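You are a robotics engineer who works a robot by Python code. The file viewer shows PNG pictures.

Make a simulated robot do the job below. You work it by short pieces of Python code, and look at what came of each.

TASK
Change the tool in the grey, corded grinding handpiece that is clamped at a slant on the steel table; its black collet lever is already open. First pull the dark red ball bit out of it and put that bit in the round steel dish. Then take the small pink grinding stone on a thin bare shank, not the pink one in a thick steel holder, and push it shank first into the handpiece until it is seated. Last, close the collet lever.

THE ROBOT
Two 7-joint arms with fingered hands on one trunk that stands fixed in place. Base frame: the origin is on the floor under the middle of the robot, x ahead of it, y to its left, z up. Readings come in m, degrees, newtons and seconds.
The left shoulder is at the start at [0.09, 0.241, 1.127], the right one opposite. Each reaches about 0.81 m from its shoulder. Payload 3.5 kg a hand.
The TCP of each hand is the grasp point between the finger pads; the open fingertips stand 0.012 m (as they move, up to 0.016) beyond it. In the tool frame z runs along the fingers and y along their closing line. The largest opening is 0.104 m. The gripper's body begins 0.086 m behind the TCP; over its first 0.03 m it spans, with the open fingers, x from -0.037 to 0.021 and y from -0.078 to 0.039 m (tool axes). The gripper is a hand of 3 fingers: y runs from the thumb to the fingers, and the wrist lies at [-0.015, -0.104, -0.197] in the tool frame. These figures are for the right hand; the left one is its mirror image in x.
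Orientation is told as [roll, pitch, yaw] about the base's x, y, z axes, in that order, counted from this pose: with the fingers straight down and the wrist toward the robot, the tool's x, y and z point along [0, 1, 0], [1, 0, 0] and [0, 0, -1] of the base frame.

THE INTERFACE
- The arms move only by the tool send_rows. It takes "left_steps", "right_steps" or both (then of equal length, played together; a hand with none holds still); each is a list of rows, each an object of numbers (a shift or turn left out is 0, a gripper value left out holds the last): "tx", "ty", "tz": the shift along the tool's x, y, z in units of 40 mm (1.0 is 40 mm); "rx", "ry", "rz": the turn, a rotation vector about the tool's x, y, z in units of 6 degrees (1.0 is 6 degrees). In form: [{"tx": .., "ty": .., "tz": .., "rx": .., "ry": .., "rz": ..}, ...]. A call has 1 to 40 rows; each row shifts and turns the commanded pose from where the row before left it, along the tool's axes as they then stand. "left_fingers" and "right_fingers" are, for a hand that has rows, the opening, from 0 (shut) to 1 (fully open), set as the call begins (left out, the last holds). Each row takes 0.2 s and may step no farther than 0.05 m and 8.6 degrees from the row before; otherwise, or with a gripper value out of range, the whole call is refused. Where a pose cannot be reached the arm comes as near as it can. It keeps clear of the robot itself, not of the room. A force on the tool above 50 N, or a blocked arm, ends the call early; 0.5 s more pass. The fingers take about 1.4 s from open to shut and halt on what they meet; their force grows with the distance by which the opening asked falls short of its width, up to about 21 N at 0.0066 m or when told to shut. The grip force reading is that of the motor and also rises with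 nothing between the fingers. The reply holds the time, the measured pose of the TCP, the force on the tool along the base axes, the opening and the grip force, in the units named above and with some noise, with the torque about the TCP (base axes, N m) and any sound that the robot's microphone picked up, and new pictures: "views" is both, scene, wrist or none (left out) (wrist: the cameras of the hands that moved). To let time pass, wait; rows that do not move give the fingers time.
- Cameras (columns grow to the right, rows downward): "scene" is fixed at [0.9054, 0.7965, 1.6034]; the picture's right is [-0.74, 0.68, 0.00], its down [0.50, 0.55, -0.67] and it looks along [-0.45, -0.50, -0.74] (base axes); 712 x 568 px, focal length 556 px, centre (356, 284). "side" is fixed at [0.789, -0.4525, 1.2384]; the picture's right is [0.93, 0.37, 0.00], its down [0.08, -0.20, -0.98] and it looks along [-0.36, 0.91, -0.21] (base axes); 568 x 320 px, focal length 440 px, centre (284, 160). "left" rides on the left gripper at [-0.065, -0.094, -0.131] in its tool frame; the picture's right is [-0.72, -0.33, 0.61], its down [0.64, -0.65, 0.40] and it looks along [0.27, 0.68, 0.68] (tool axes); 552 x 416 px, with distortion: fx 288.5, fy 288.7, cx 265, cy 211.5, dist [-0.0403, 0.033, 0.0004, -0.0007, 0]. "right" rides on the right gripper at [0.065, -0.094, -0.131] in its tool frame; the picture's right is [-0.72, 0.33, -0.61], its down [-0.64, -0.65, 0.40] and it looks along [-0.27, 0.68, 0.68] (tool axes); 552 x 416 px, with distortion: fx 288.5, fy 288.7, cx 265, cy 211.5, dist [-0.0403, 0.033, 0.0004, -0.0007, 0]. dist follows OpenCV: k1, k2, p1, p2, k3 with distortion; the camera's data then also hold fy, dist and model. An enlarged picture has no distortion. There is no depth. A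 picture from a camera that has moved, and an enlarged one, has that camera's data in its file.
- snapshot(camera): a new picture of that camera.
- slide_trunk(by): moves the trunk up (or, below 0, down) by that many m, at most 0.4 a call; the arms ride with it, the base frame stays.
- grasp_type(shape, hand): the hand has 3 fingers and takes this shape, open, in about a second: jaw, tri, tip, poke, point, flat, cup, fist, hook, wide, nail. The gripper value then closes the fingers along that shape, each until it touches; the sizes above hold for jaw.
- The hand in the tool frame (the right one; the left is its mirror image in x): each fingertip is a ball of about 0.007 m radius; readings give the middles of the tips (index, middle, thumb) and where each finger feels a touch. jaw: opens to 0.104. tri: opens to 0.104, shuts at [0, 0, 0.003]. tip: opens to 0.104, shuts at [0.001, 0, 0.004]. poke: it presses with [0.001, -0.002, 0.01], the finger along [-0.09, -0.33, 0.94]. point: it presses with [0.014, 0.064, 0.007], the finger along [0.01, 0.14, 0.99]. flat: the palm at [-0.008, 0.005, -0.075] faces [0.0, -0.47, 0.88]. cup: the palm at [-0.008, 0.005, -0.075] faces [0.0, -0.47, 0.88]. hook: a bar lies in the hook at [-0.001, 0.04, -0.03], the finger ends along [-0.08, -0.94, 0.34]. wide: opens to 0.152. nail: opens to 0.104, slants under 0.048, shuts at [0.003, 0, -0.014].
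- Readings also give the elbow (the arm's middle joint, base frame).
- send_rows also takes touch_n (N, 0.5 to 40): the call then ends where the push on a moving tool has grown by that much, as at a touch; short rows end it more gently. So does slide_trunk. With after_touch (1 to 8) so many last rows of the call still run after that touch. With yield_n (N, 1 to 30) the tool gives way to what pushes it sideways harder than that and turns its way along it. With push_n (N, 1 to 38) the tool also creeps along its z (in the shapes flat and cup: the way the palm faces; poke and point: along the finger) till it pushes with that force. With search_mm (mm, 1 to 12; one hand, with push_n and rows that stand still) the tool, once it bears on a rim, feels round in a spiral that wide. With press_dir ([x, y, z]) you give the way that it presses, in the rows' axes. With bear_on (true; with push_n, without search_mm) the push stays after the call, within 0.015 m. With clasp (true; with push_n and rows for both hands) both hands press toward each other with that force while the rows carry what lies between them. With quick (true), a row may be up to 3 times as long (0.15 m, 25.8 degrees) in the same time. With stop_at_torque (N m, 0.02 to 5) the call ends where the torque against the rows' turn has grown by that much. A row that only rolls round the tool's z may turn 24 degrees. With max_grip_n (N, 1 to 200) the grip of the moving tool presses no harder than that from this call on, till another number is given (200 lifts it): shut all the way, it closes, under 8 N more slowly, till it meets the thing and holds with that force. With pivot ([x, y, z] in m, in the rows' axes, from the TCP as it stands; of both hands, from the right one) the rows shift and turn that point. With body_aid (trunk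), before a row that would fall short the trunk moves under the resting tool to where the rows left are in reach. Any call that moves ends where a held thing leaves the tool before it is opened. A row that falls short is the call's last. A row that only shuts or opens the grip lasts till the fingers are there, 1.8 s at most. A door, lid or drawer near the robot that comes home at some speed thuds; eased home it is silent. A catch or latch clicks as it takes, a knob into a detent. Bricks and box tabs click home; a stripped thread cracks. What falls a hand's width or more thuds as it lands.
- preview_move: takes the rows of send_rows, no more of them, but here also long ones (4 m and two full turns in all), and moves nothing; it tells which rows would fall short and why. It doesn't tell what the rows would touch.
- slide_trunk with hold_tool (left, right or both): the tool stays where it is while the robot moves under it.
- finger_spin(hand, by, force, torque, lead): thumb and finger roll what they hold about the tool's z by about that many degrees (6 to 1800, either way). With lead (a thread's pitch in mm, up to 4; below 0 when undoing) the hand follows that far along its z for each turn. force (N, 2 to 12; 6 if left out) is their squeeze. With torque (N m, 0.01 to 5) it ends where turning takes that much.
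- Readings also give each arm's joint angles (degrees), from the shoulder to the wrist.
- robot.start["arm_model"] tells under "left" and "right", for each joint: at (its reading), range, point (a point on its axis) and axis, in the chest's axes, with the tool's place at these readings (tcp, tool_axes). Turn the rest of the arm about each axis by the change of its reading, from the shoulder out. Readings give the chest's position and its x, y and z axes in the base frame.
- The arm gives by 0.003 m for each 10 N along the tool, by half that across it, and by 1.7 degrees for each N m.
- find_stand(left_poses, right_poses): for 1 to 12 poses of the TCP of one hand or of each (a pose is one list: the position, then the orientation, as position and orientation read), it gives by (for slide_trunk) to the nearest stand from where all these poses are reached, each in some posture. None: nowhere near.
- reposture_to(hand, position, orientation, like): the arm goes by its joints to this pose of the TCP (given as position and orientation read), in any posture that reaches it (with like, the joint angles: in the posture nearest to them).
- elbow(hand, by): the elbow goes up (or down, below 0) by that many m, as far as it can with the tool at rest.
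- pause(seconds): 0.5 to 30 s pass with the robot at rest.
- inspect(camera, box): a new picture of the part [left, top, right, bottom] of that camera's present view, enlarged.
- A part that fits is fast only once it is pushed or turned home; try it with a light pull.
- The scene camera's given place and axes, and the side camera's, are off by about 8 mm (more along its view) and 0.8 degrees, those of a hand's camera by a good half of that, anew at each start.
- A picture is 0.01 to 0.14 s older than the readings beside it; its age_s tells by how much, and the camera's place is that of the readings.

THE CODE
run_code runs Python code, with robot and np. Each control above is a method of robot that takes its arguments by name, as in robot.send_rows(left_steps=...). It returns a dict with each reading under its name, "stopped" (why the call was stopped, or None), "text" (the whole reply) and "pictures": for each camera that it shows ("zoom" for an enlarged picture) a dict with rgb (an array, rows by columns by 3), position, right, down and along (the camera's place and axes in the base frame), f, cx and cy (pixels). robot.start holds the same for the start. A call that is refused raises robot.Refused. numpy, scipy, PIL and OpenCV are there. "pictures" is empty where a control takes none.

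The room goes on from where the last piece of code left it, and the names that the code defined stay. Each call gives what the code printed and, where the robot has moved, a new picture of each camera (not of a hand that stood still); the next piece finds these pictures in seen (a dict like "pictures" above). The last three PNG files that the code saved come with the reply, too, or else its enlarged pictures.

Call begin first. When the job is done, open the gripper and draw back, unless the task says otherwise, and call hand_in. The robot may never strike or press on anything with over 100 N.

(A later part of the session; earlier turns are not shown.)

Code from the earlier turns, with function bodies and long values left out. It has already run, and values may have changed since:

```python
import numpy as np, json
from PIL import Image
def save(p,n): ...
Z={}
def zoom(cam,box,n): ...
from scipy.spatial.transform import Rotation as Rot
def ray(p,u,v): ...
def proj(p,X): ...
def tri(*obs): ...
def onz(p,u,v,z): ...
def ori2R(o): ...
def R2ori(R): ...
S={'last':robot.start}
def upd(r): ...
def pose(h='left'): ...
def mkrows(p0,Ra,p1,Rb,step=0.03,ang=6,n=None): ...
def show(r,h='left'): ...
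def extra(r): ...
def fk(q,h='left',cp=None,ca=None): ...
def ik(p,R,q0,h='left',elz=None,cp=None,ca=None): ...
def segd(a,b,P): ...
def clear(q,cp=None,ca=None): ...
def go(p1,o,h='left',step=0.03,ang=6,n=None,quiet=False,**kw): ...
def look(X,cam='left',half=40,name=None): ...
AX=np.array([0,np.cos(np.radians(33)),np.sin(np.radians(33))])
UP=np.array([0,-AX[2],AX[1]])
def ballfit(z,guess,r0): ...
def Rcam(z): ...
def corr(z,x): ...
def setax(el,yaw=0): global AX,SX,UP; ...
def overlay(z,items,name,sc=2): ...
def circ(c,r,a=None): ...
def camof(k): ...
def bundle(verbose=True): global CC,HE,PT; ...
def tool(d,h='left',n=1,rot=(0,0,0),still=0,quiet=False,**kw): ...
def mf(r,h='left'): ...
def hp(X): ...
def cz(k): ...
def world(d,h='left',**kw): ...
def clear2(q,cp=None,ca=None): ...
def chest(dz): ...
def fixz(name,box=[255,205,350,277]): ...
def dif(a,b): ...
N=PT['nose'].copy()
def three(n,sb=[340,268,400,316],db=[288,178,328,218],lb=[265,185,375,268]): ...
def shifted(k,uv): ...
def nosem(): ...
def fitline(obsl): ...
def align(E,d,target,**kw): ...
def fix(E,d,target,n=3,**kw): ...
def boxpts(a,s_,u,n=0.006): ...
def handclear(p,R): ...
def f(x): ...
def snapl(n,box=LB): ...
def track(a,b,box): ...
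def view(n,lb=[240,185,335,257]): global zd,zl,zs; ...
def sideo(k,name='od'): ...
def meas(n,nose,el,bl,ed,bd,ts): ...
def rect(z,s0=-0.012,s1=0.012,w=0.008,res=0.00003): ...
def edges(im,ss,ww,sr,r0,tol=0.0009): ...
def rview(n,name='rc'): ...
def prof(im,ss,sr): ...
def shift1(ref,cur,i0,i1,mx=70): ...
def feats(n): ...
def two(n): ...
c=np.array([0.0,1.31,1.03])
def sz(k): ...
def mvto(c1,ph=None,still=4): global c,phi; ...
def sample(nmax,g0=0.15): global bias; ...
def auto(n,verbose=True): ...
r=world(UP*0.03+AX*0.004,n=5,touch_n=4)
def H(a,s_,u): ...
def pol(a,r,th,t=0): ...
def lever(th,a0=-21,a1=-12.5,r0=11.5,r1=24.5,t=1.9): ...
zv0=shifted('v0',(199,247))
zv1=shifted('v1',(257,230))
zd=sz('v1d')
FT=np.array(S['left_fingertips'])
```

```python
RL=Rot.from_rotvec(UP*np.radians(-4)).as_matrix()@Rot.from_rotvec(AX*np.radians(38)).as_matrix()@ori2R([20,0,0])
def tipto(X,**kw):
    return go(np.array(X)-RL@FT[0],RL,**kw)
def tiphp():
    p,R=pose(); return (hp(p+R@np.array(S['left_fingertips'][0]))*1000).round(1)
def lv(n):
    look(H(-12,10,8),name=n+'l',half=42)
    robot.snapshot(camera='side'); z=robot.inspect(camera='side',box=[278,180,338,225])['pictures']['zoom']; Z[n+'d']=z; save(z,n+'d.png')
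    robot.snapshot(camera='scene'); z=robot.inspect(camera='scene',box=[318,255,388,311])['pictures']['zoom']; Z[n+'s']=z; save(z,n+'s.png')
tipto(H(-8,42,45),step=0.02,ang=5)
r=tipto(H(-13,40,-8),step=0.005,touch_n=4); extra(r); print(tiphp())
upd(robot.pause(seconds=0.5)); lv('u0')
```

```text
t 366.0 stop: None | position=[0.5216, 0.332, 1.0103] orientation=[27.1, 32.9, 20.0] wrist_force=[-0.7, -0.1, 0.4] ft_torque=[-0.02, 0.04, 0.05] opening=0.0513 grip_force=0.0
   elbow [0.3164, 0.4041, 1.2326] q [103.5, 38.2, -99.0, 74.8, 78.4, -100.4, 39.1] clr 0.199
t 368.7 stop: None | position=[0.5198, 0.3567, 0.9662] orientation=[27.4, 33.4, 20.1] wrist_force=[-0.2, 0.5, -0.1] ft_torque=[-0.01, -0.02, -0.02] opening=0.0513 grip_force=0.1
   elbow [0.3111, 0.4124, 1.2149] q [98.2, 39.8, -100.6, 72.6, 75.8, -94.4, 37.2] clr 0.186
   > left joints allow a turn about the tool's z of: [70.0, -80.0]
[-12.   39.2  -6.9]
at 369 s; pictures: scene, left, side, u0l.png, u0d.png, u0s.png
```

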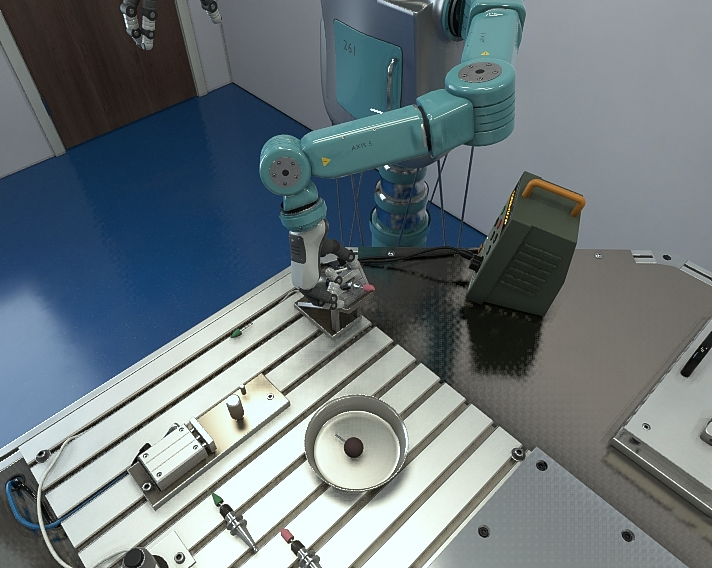

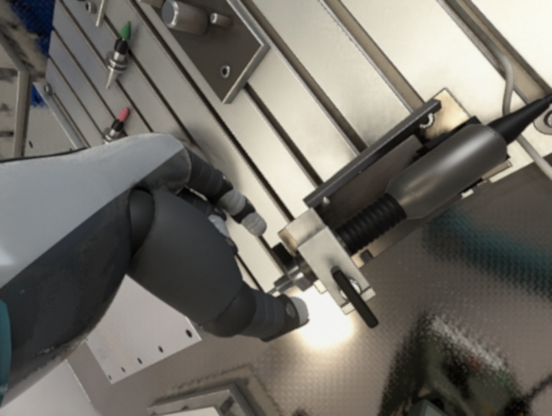

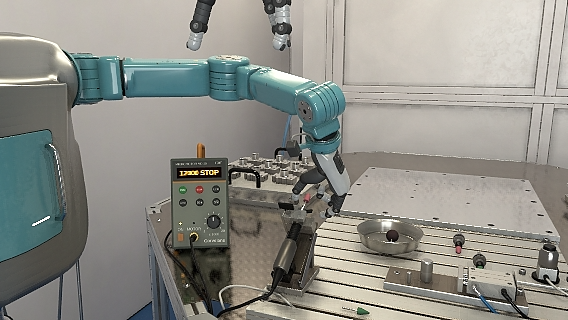

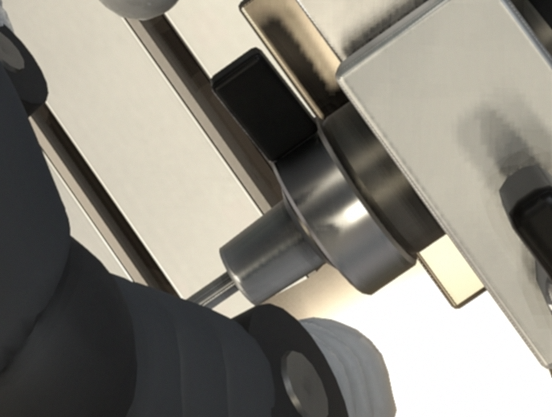

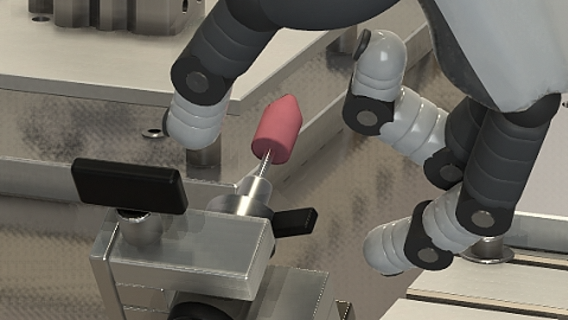

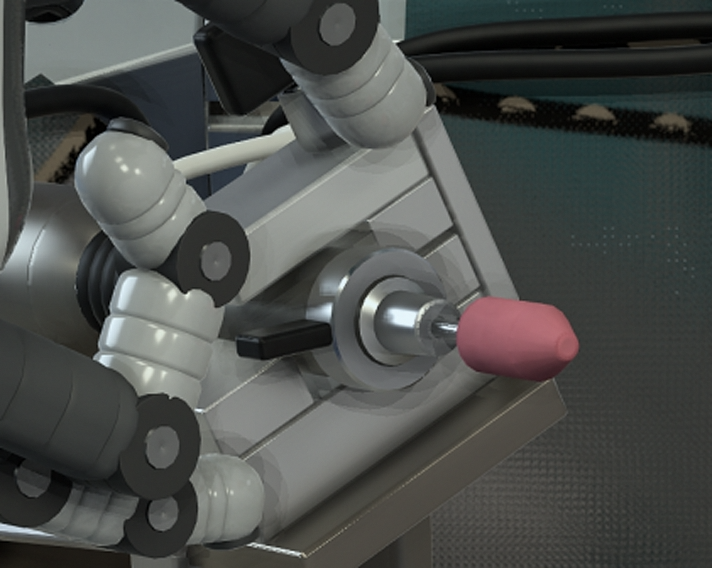

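```python
zd=sz('u0d'); zs=cz('u0s')
for nm,a,b in(('mid DIP',(369,115),(205,258)),('mid PIP',(447,168),(150,445)),('index tip',(388,250),(228,490)),('index DIP',(430,250),(160,512)),('thumb',(192,125),(382,108))):
    X,res=tri((zd,*a),(zs,*b)); print(nm,(hp(X)*1000).round(1),res)
```

```text
mid DIP [ 3.9 36.2 33. ] [0.0016 0.0016]
mid PIP [ 3.6 57.1 13.3] [0.0007 0.0007]
index tip [-12.   40.7  -7.4] [0.0009 0.0009]
index DIP [-12.4  53.3  -4. ] [0.0014 0.0014]
thumb [ -8.3 -11.7  32.7] [0.0003 0.0003]
at 369 s; pictures: none, as the robot has not moved
```

```python
r=tipto(pol(-15.5,21,18,-12),step=0.003,touch_n=3); extra(r); print(tiphp())
cur=pol(-15.5,21,18,-12)
def arc(th,r_=21,t=-8.7,a=-15.5,n=1):
    global cur
    X=pol(a,r_,th,t); r=world(X-cur,n=n,still=3,quiet=True); cur=X; F=mf(r); hd=[l for l in r['text'].split('\n') if 'heard' in l]
    tg=np.array([0,-np.sin(np.radians(th)),np.cos(np.radians(th))])
    print(th,tiphp(),'F',F.round(1),'tang %.1f'%(-F@tg),r.get('left_touch'),hd,r['stopped']); return F,hd
for th in (15,19,23,27,31):
    F,hd=arc(th)
    if np.linalg.norm(F)>3.5: break
lv('u1')
```

```text
t 370.8 stop: None | position=[0.5058, 0.3514, 0.9654] orientation=[27.2, 33.4, 20.0] wrist_force=[0.6, -0.6, 0.3] ft_torque=[-0.01, -0.01, 0.01] opening=0.0513 grip_force=0.1
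   elbow [0.307, 0.4232, 1.2151] q [98.2, 42.3, -100.3, 78.6, 75.6, -95.5, 40.6] clr 0.181
   > left joints allow a turn about the tool's z of: [80.0, -80.0]
[-16.9  25.3  -4.7]
15 [-15.2  24.   -3.7] F [ 0.4 -0.2  0.2] tang -0.2 None [] None
19 [-16.2  22.8  -0.9] F [-0.3 -0.3  0. ] tang -0.1 None [] None
23 [-15.6  23.5   0.4] F [-0.2  0.1 -0.1] tang 0.1 None [] None
27 [-17.1  26.1  -0. ] F [ 0.4 -0.  -1. ] tang 0.9 [[-0.0012, 0.0291, -0.0003], None, None] [] None
31 [-16.2  23.6   2.7] F [-0.   0.5 -0.6] tang 0.7 [[-0.0016, 0.028, 0.0004], None, None] [] None
at 375 s; pictures: scene, left, side, u1l.png, u1d.png, u1s.png
```

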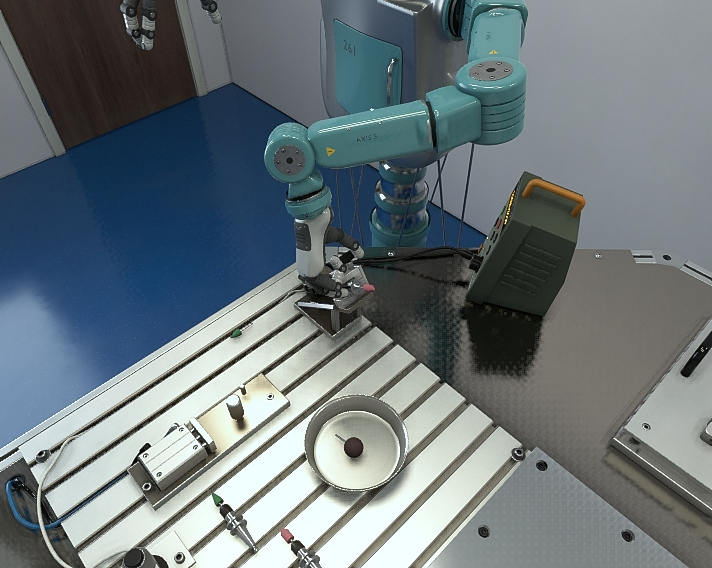

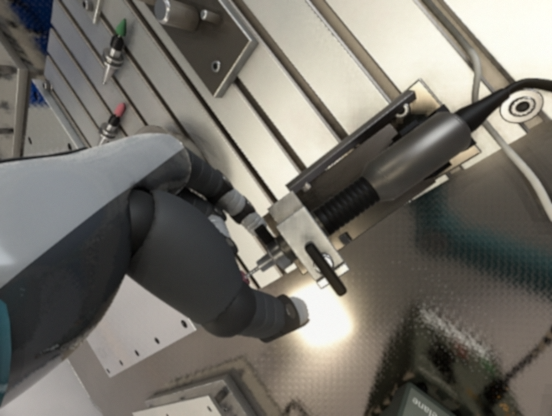

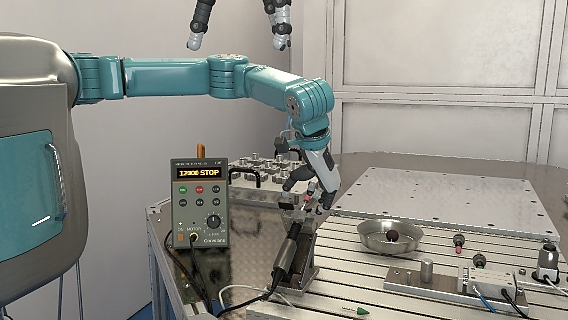

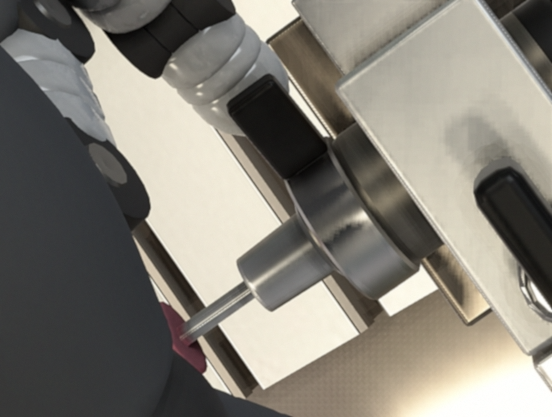

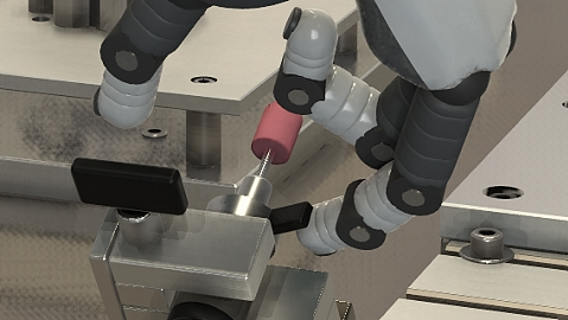

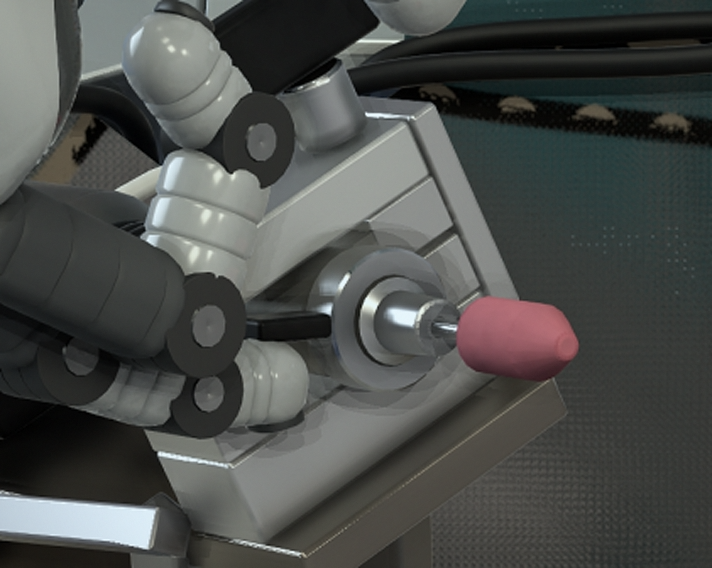

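```python
for th in (37,43,49,55,61,67,73):
    F,hd=arc(th,r_=20)
    if np.linalg.norm(F)>3.5 or hd: break
lv('u2')
```

```text
37 [-16.6  22.2   5.3] F [-0.1  0.3 -0.5] tang 0.6 [[-0.0013, 0.0277, 0.0013], None, None] [] None
43 [-15.4  22.2   6.2] F [-0.5  0.2 -0.5] tang 0.5 [[0.001, 0.0269, 0.0021], None, None] [] None
49 [-16.1  20.5   9.2] F [-0.   0.1 -0.5] tang 0.4 [[-0.0009, 0.0272, 0.0029], None, None] [] None
55 [-14.5  21.3   9.9] F [ 0.1  0.1 -0.3] tang 0.3 [[0.0001, 0.0268, 0.0035], None, None] [] None
61 [-15.5  19.   12.4] F [ 0.1  0.1 -0.8] tang 0.5 [[-0.0005, 0.0266, 0.0034], None, None] [] None
67 [-15.8  18.4  13.4] F [ 0.3  0.5 -0.5] tang 0.6 [[0.0006, 0.0282, 0.0052], None, None] [] None
73 [-14.7  15.3  15.8] F [-0.7  0.6  0.2] tang 0.5 [[-0.0002, 0.0272, 0.0061], None, None] [] None
at 382 s; pictures: scene, left, side, u2l.png, u2d.png, u2s.png
```

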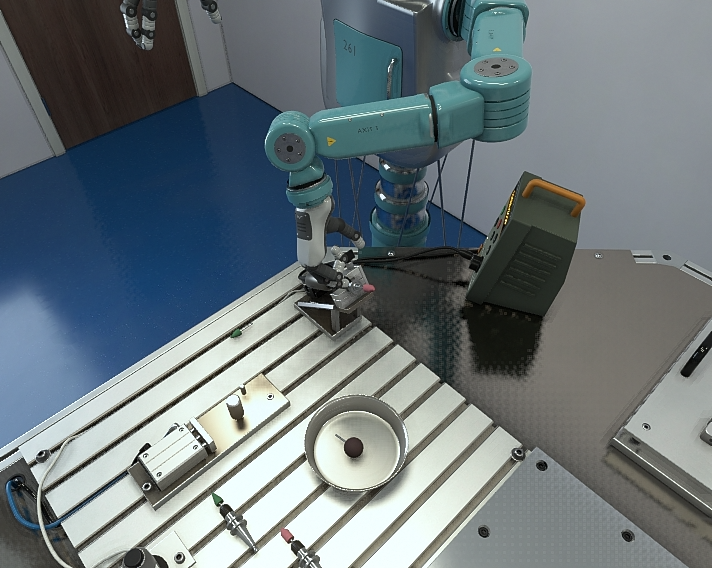

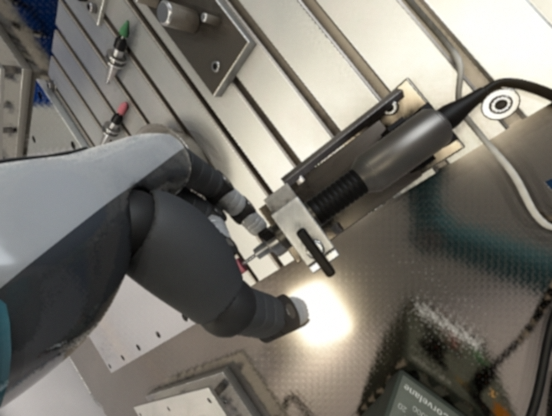

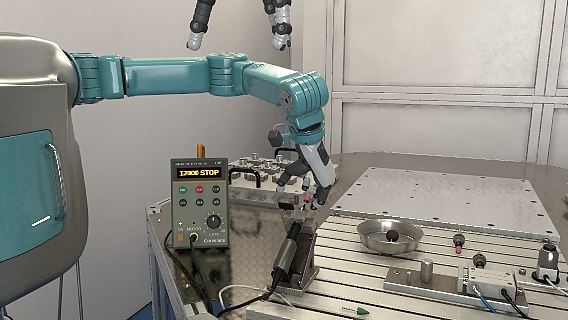

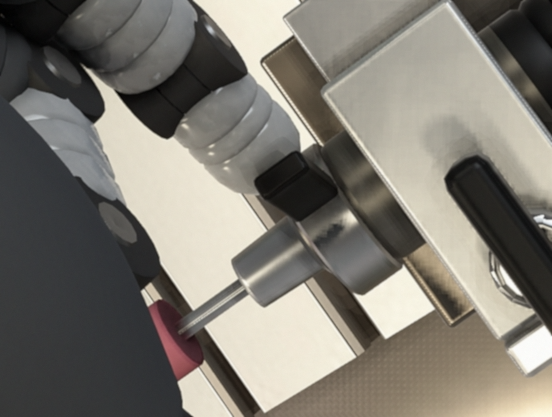

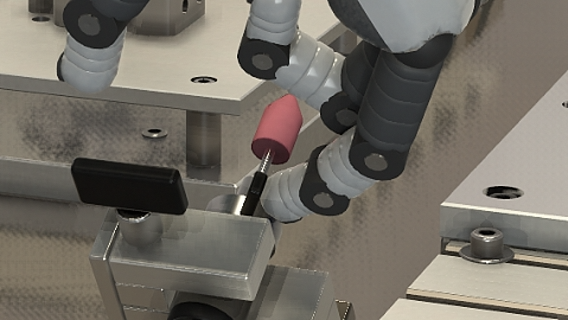

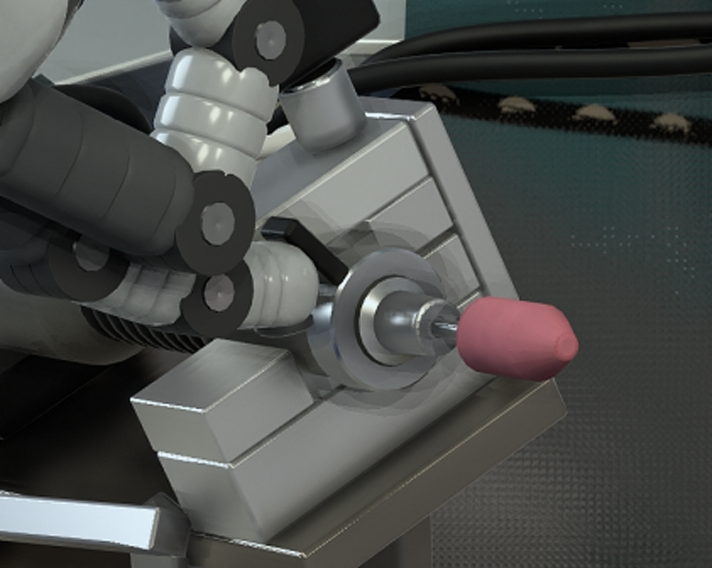

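```python
for th in (78,83,88,92,96,100,104,108,112,116):
    F,hd=arc(th,r_=20.5)
    if np.linalg.norm(F)>3.0 or hd: break
lv('u3')
```

```text
78 [-15.4  14.7  18. ] F [ 0.1  0.5 -0.5] tang 0.6 [[0.0005, 0.0273, 0.0062], None, None] [] None
83 [-16.   11.9  18.9] F [0.  0.5 0.1] tang 0.5 [[-0.0001, 0.0286, 0.0074], None, None] [] None
88 [-14.8  11.8  21.1] F [-0.1  0.2  0.1] tang 0.2 None [] None
92 [-16.1   8.1  18.1] F [-0.1 -0.2 -0.2] tang -0.2 None ['heard: click'] None
at 386 s; pictures: scene, left, side, u3l.png, u3d.png, u3s.png
```

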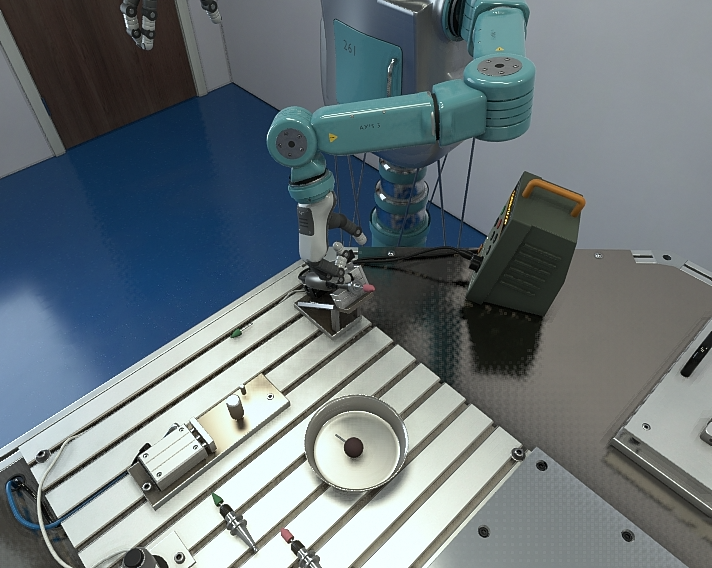

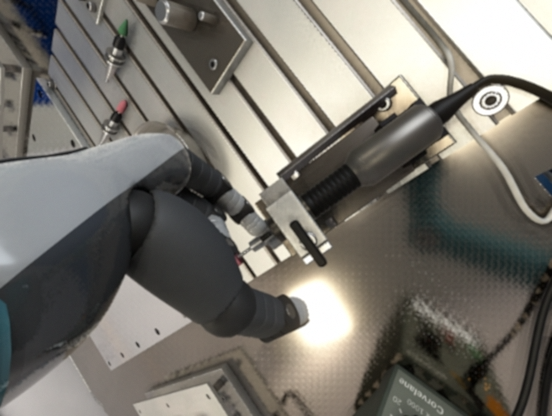

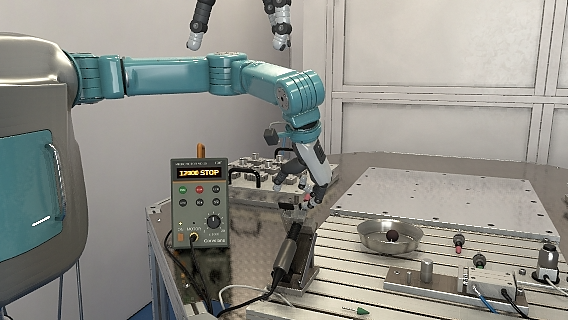

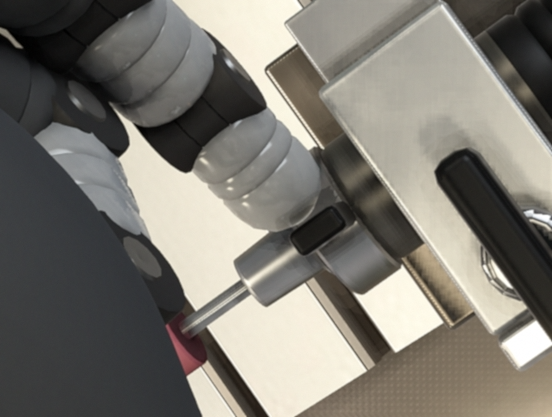

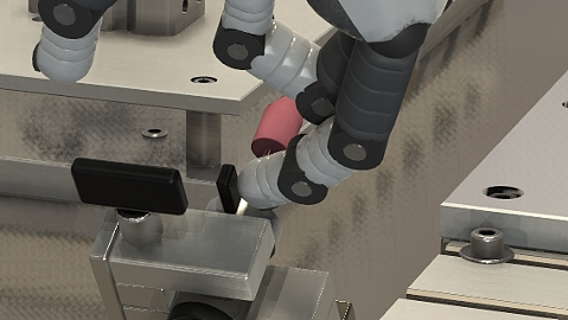

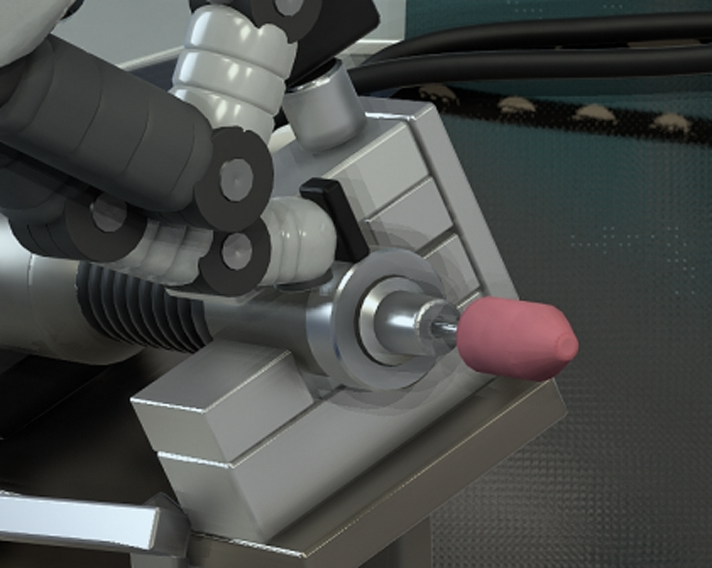

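```python
for tt in (-7.0,-6.0,-5.0,-4.0,-3.0):
    F,hd=arc(90,r_=21.0,t=tt)
    if np.linalg.norm(F)>2.0 or hd: break
lv('u4')
overlay(sz('u4d'),lever(90,-20.5,-13.5,11.5,24,1.65),'u4o')
```

```text
90 [-16.8   8.3  20.7] F [-0.3  0.1 -0. ] tang 0.1 None [] None
90 [-15.5   8.9  19.2] F [0.1 0.5 0.1] tang 0.5 [[0.0001, 0.0288, 0.0084], None, None] [] None
90 [-15.    8.6  19.5] F [-0.2  1.3 -0.2] tang 1.3 [[0.0004, 0.0293, 0.0067], None, None] [] None
90 [-14.9   8.4  20.1] F [-0.   2.4  0.2] tang 2.4 [[0.0, 0.0296, 0.0081], None, None] [] None
at 390 s; pictures: scene, side, u4d.png, u4s.png, u4o.png
```

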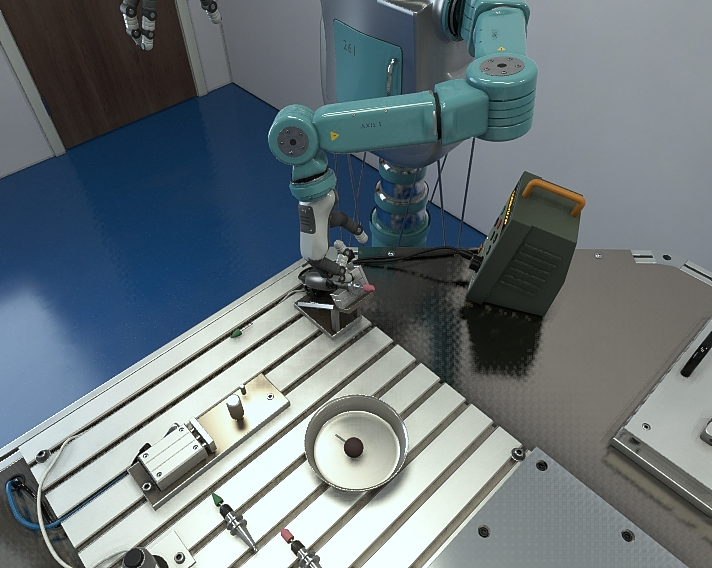

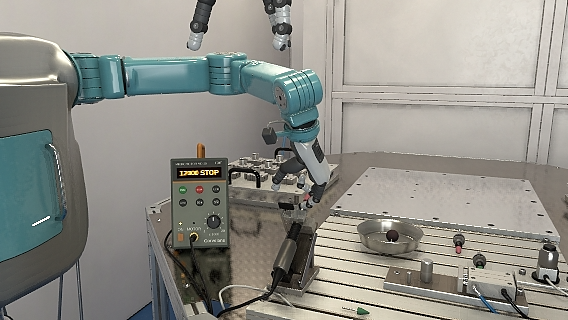

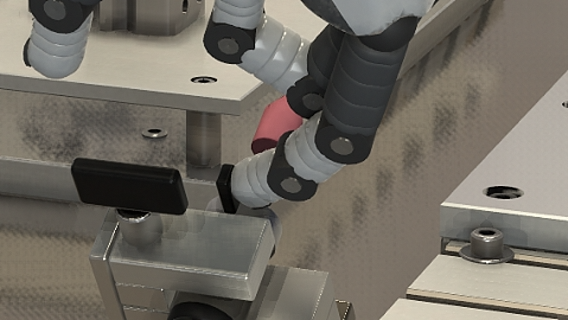

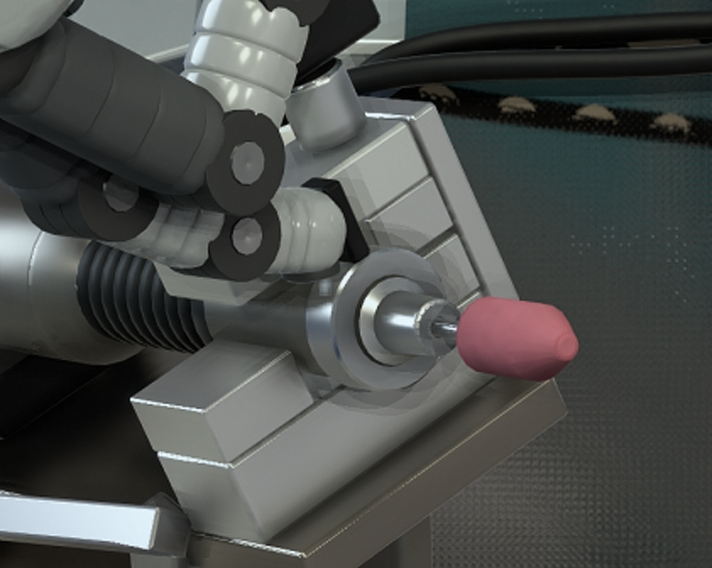

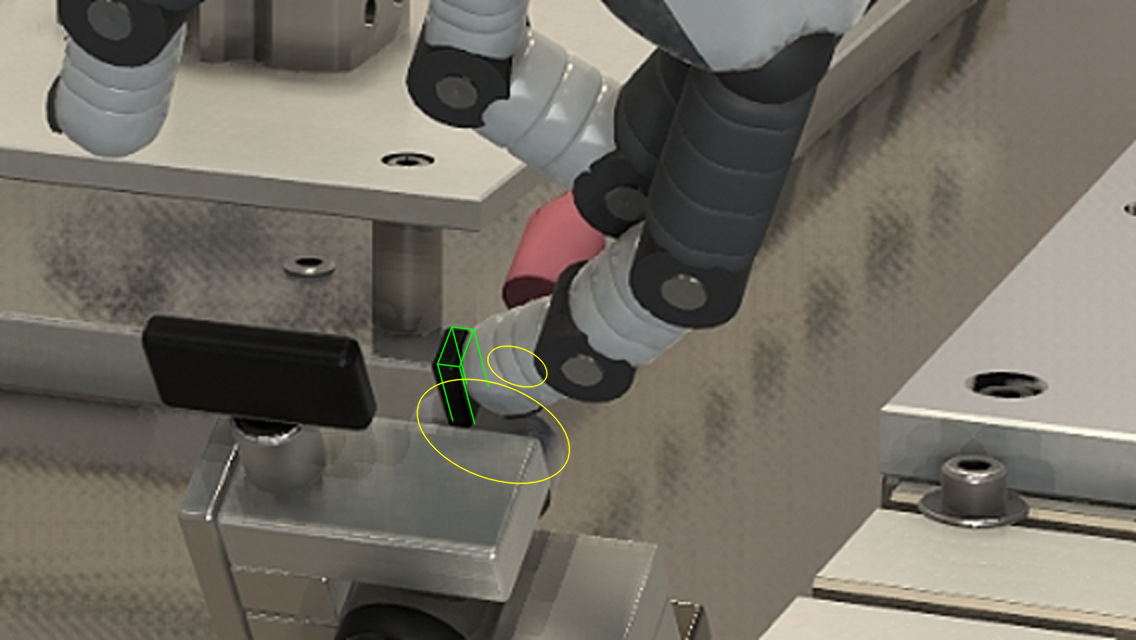

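```python
r=world(SX*0.015+UP*0.004+AX*0.002,n=4)
r=world(UP*0.03+SX*0.005+AX*0.012,n=4)
go([0.56,0.42,1.07],[5,5,-25],step=0.02); upd(robot.pause(seconds=0.6))
look(N,name='z0',half=48)
go([0.53,0.42,1.16],[0,0,0]); upd(robot.grasp_type(shape='jaw',hand='left')); r=tool([0,0,0],left_fingers=1.0)
r=upd(robot.pause(seconds=3)); extra(r)
r=robot.snapshot(camera='scene'); fin=r['pictures']['scene']['rgb']
zoom('scene',[318,255,388,311],'z1')
r=robot.snapshot(camera='side'); fin2=r['pictures']['side']['rgb']
P=robot.start['pictures']
d1=np.abs(fin.astype(int)-P['scene']['rgb']).max(2); d2=np.abs(fin2.astype(int)-P['side']['rgb']).max(2)
o=np.zeros((568,712+568),np.uint8); o[:,:712]=np.clip(d1*2,0,255); o[:320,712:]=np.clip(d2*2,0,255); Image.fromarray(o).save('zdiff.png')
```

```text
t 390.7 stop: None | position=[0.5006, 0.3383, 0.9924] orientation=[27.2, 33.5, 20.2] wrist_force=[-0.2, -0.6, 0.0] ft_torque=[0.0, -0.02, -0.01] opening=0.0517 grip_force=0.0
   > left joints allow a turn about the tool's z of: [80.0, -80.0]
t 392.0 stop: None | position=[0.5055, 0.3312, 1.0232] orientation=[27.3, 33.5, 19.9] wrist_force=[0.0, -0.9, -0.3] ft_torque=[0.04, 0.0, 0.0] opening=0.0517 grip_force=0.0
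   > left joints allow a turn about the tool's z of: [80.0, -70.0]
t 394.3 stop: None | position=[0.5598, 0.4214, 1.0709] orientation=[5.5, 4.6, -24.9] wrist_force=[-0.6, -0.4, 0.5] ft_torque=[0.03, 0.0, -0.02] opening=0.0517 grip_force=0.0
   elbow [0.2055, 0.5066, 1.2289] q [103.8, 66.9, -87.2, 83.6, 91.5, -66.6, -9.9] clr 0.175
t 396.3 stop: None | position=[0.5319, 0.4194, 1.1605] orientation=[-0.3, 0.1, -0.4] wrist_force=[0.0, 0.1, -1.1] ft_torque=[-0.03, -0.01, -0.04] opening=0.0517 grip_force=0.1
   elbow [0.1797, 0.5167, 1.2485] q [112.6, 71.4, -82.1, 94.3, 82.8, -78.0, 23.0] clr 0.192
t 397.6 stop: None | position=[0.5321, 0.4192, 1.1602] orientation=[-0.4, 0.1, -0.1] wrist_force=[0.0, 0.1, -0.9] ft_torque=[0.0, -0.02, 0.0] opening=0.1029 grip_force=0.0
   > left joints allow a turn about the tool's z of: [90.0, -130.0]
z1 {'position': array([0.9054, 0.7965, 1.6034]), 'right': array([-0.7366,  0.6763,  0.    ]), 'down': array([ 0.5007,  0.5454, -0.6722]), 'along': array([-0.4546, -0.4952, -0.7403]), 'f': 5641.9, 'cx': 386.4, 'cy': 294.1, 'age_s': 0.095, 'rgb': (568, 712, 3)}
at 401 s; pictures: scene, left, side, z0.png, z1.png, zdiff.png
```

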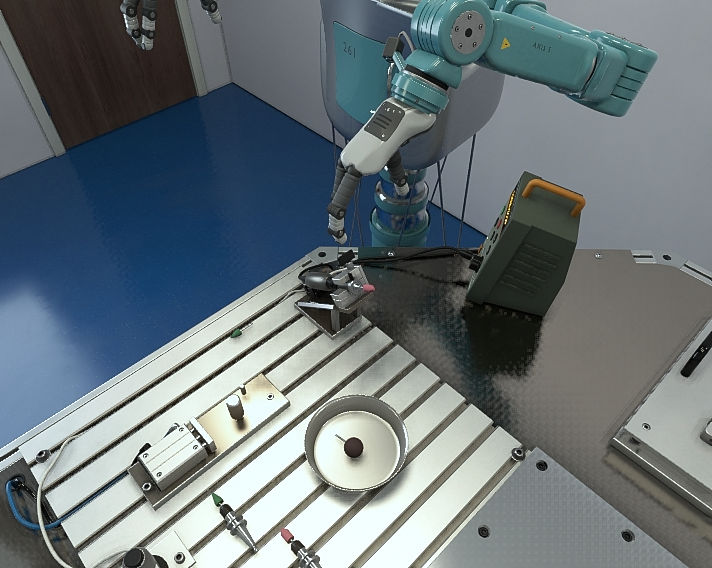

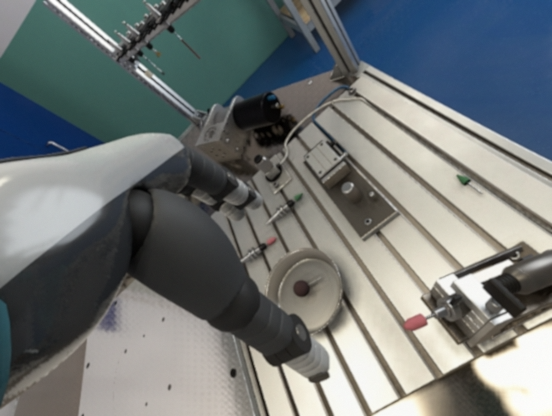

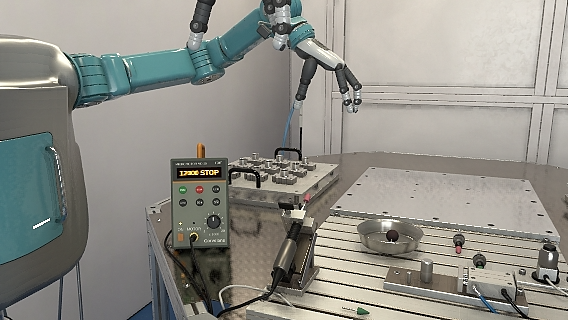

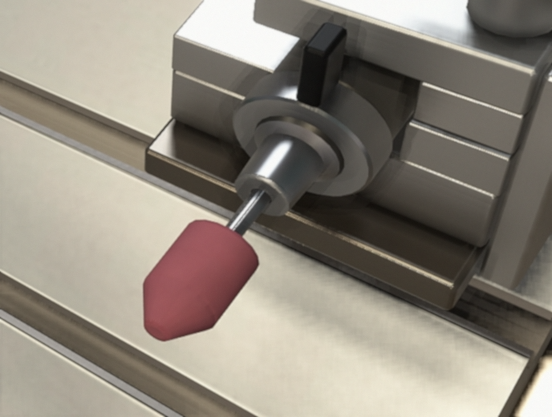

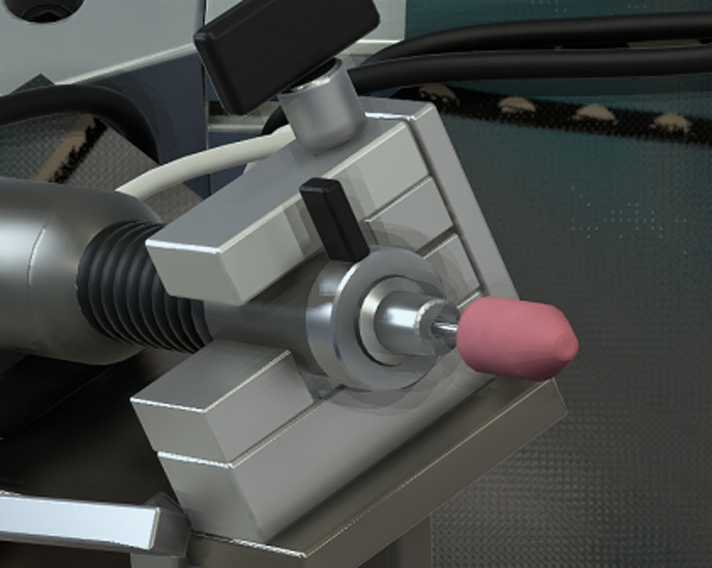

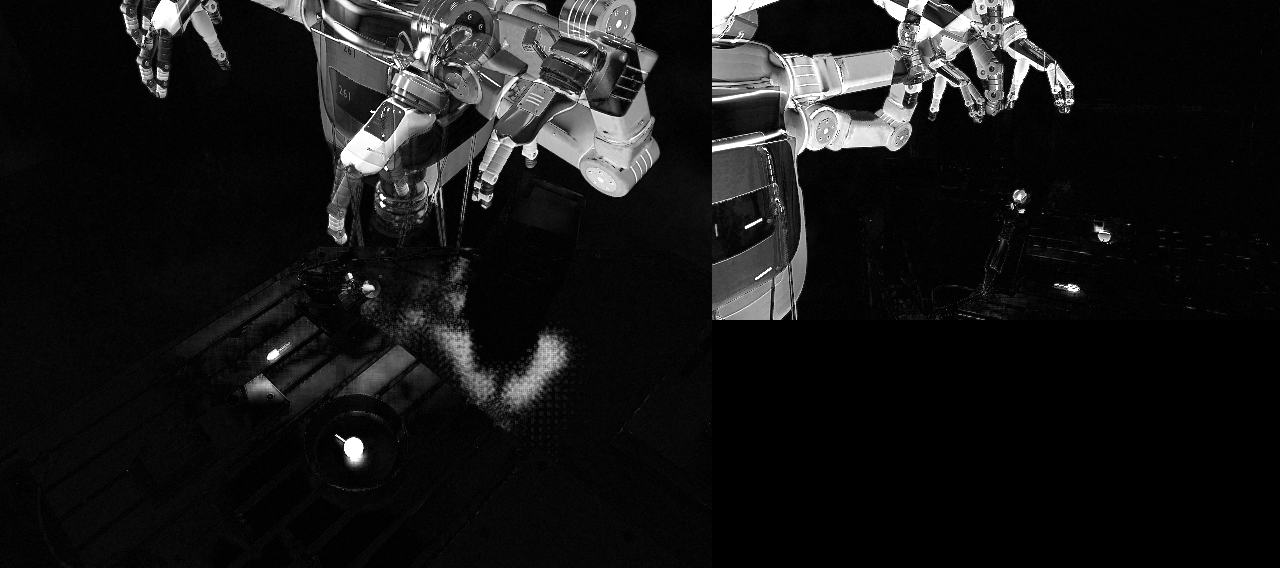

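Request:
hand_in()

```text
Handed in.
```

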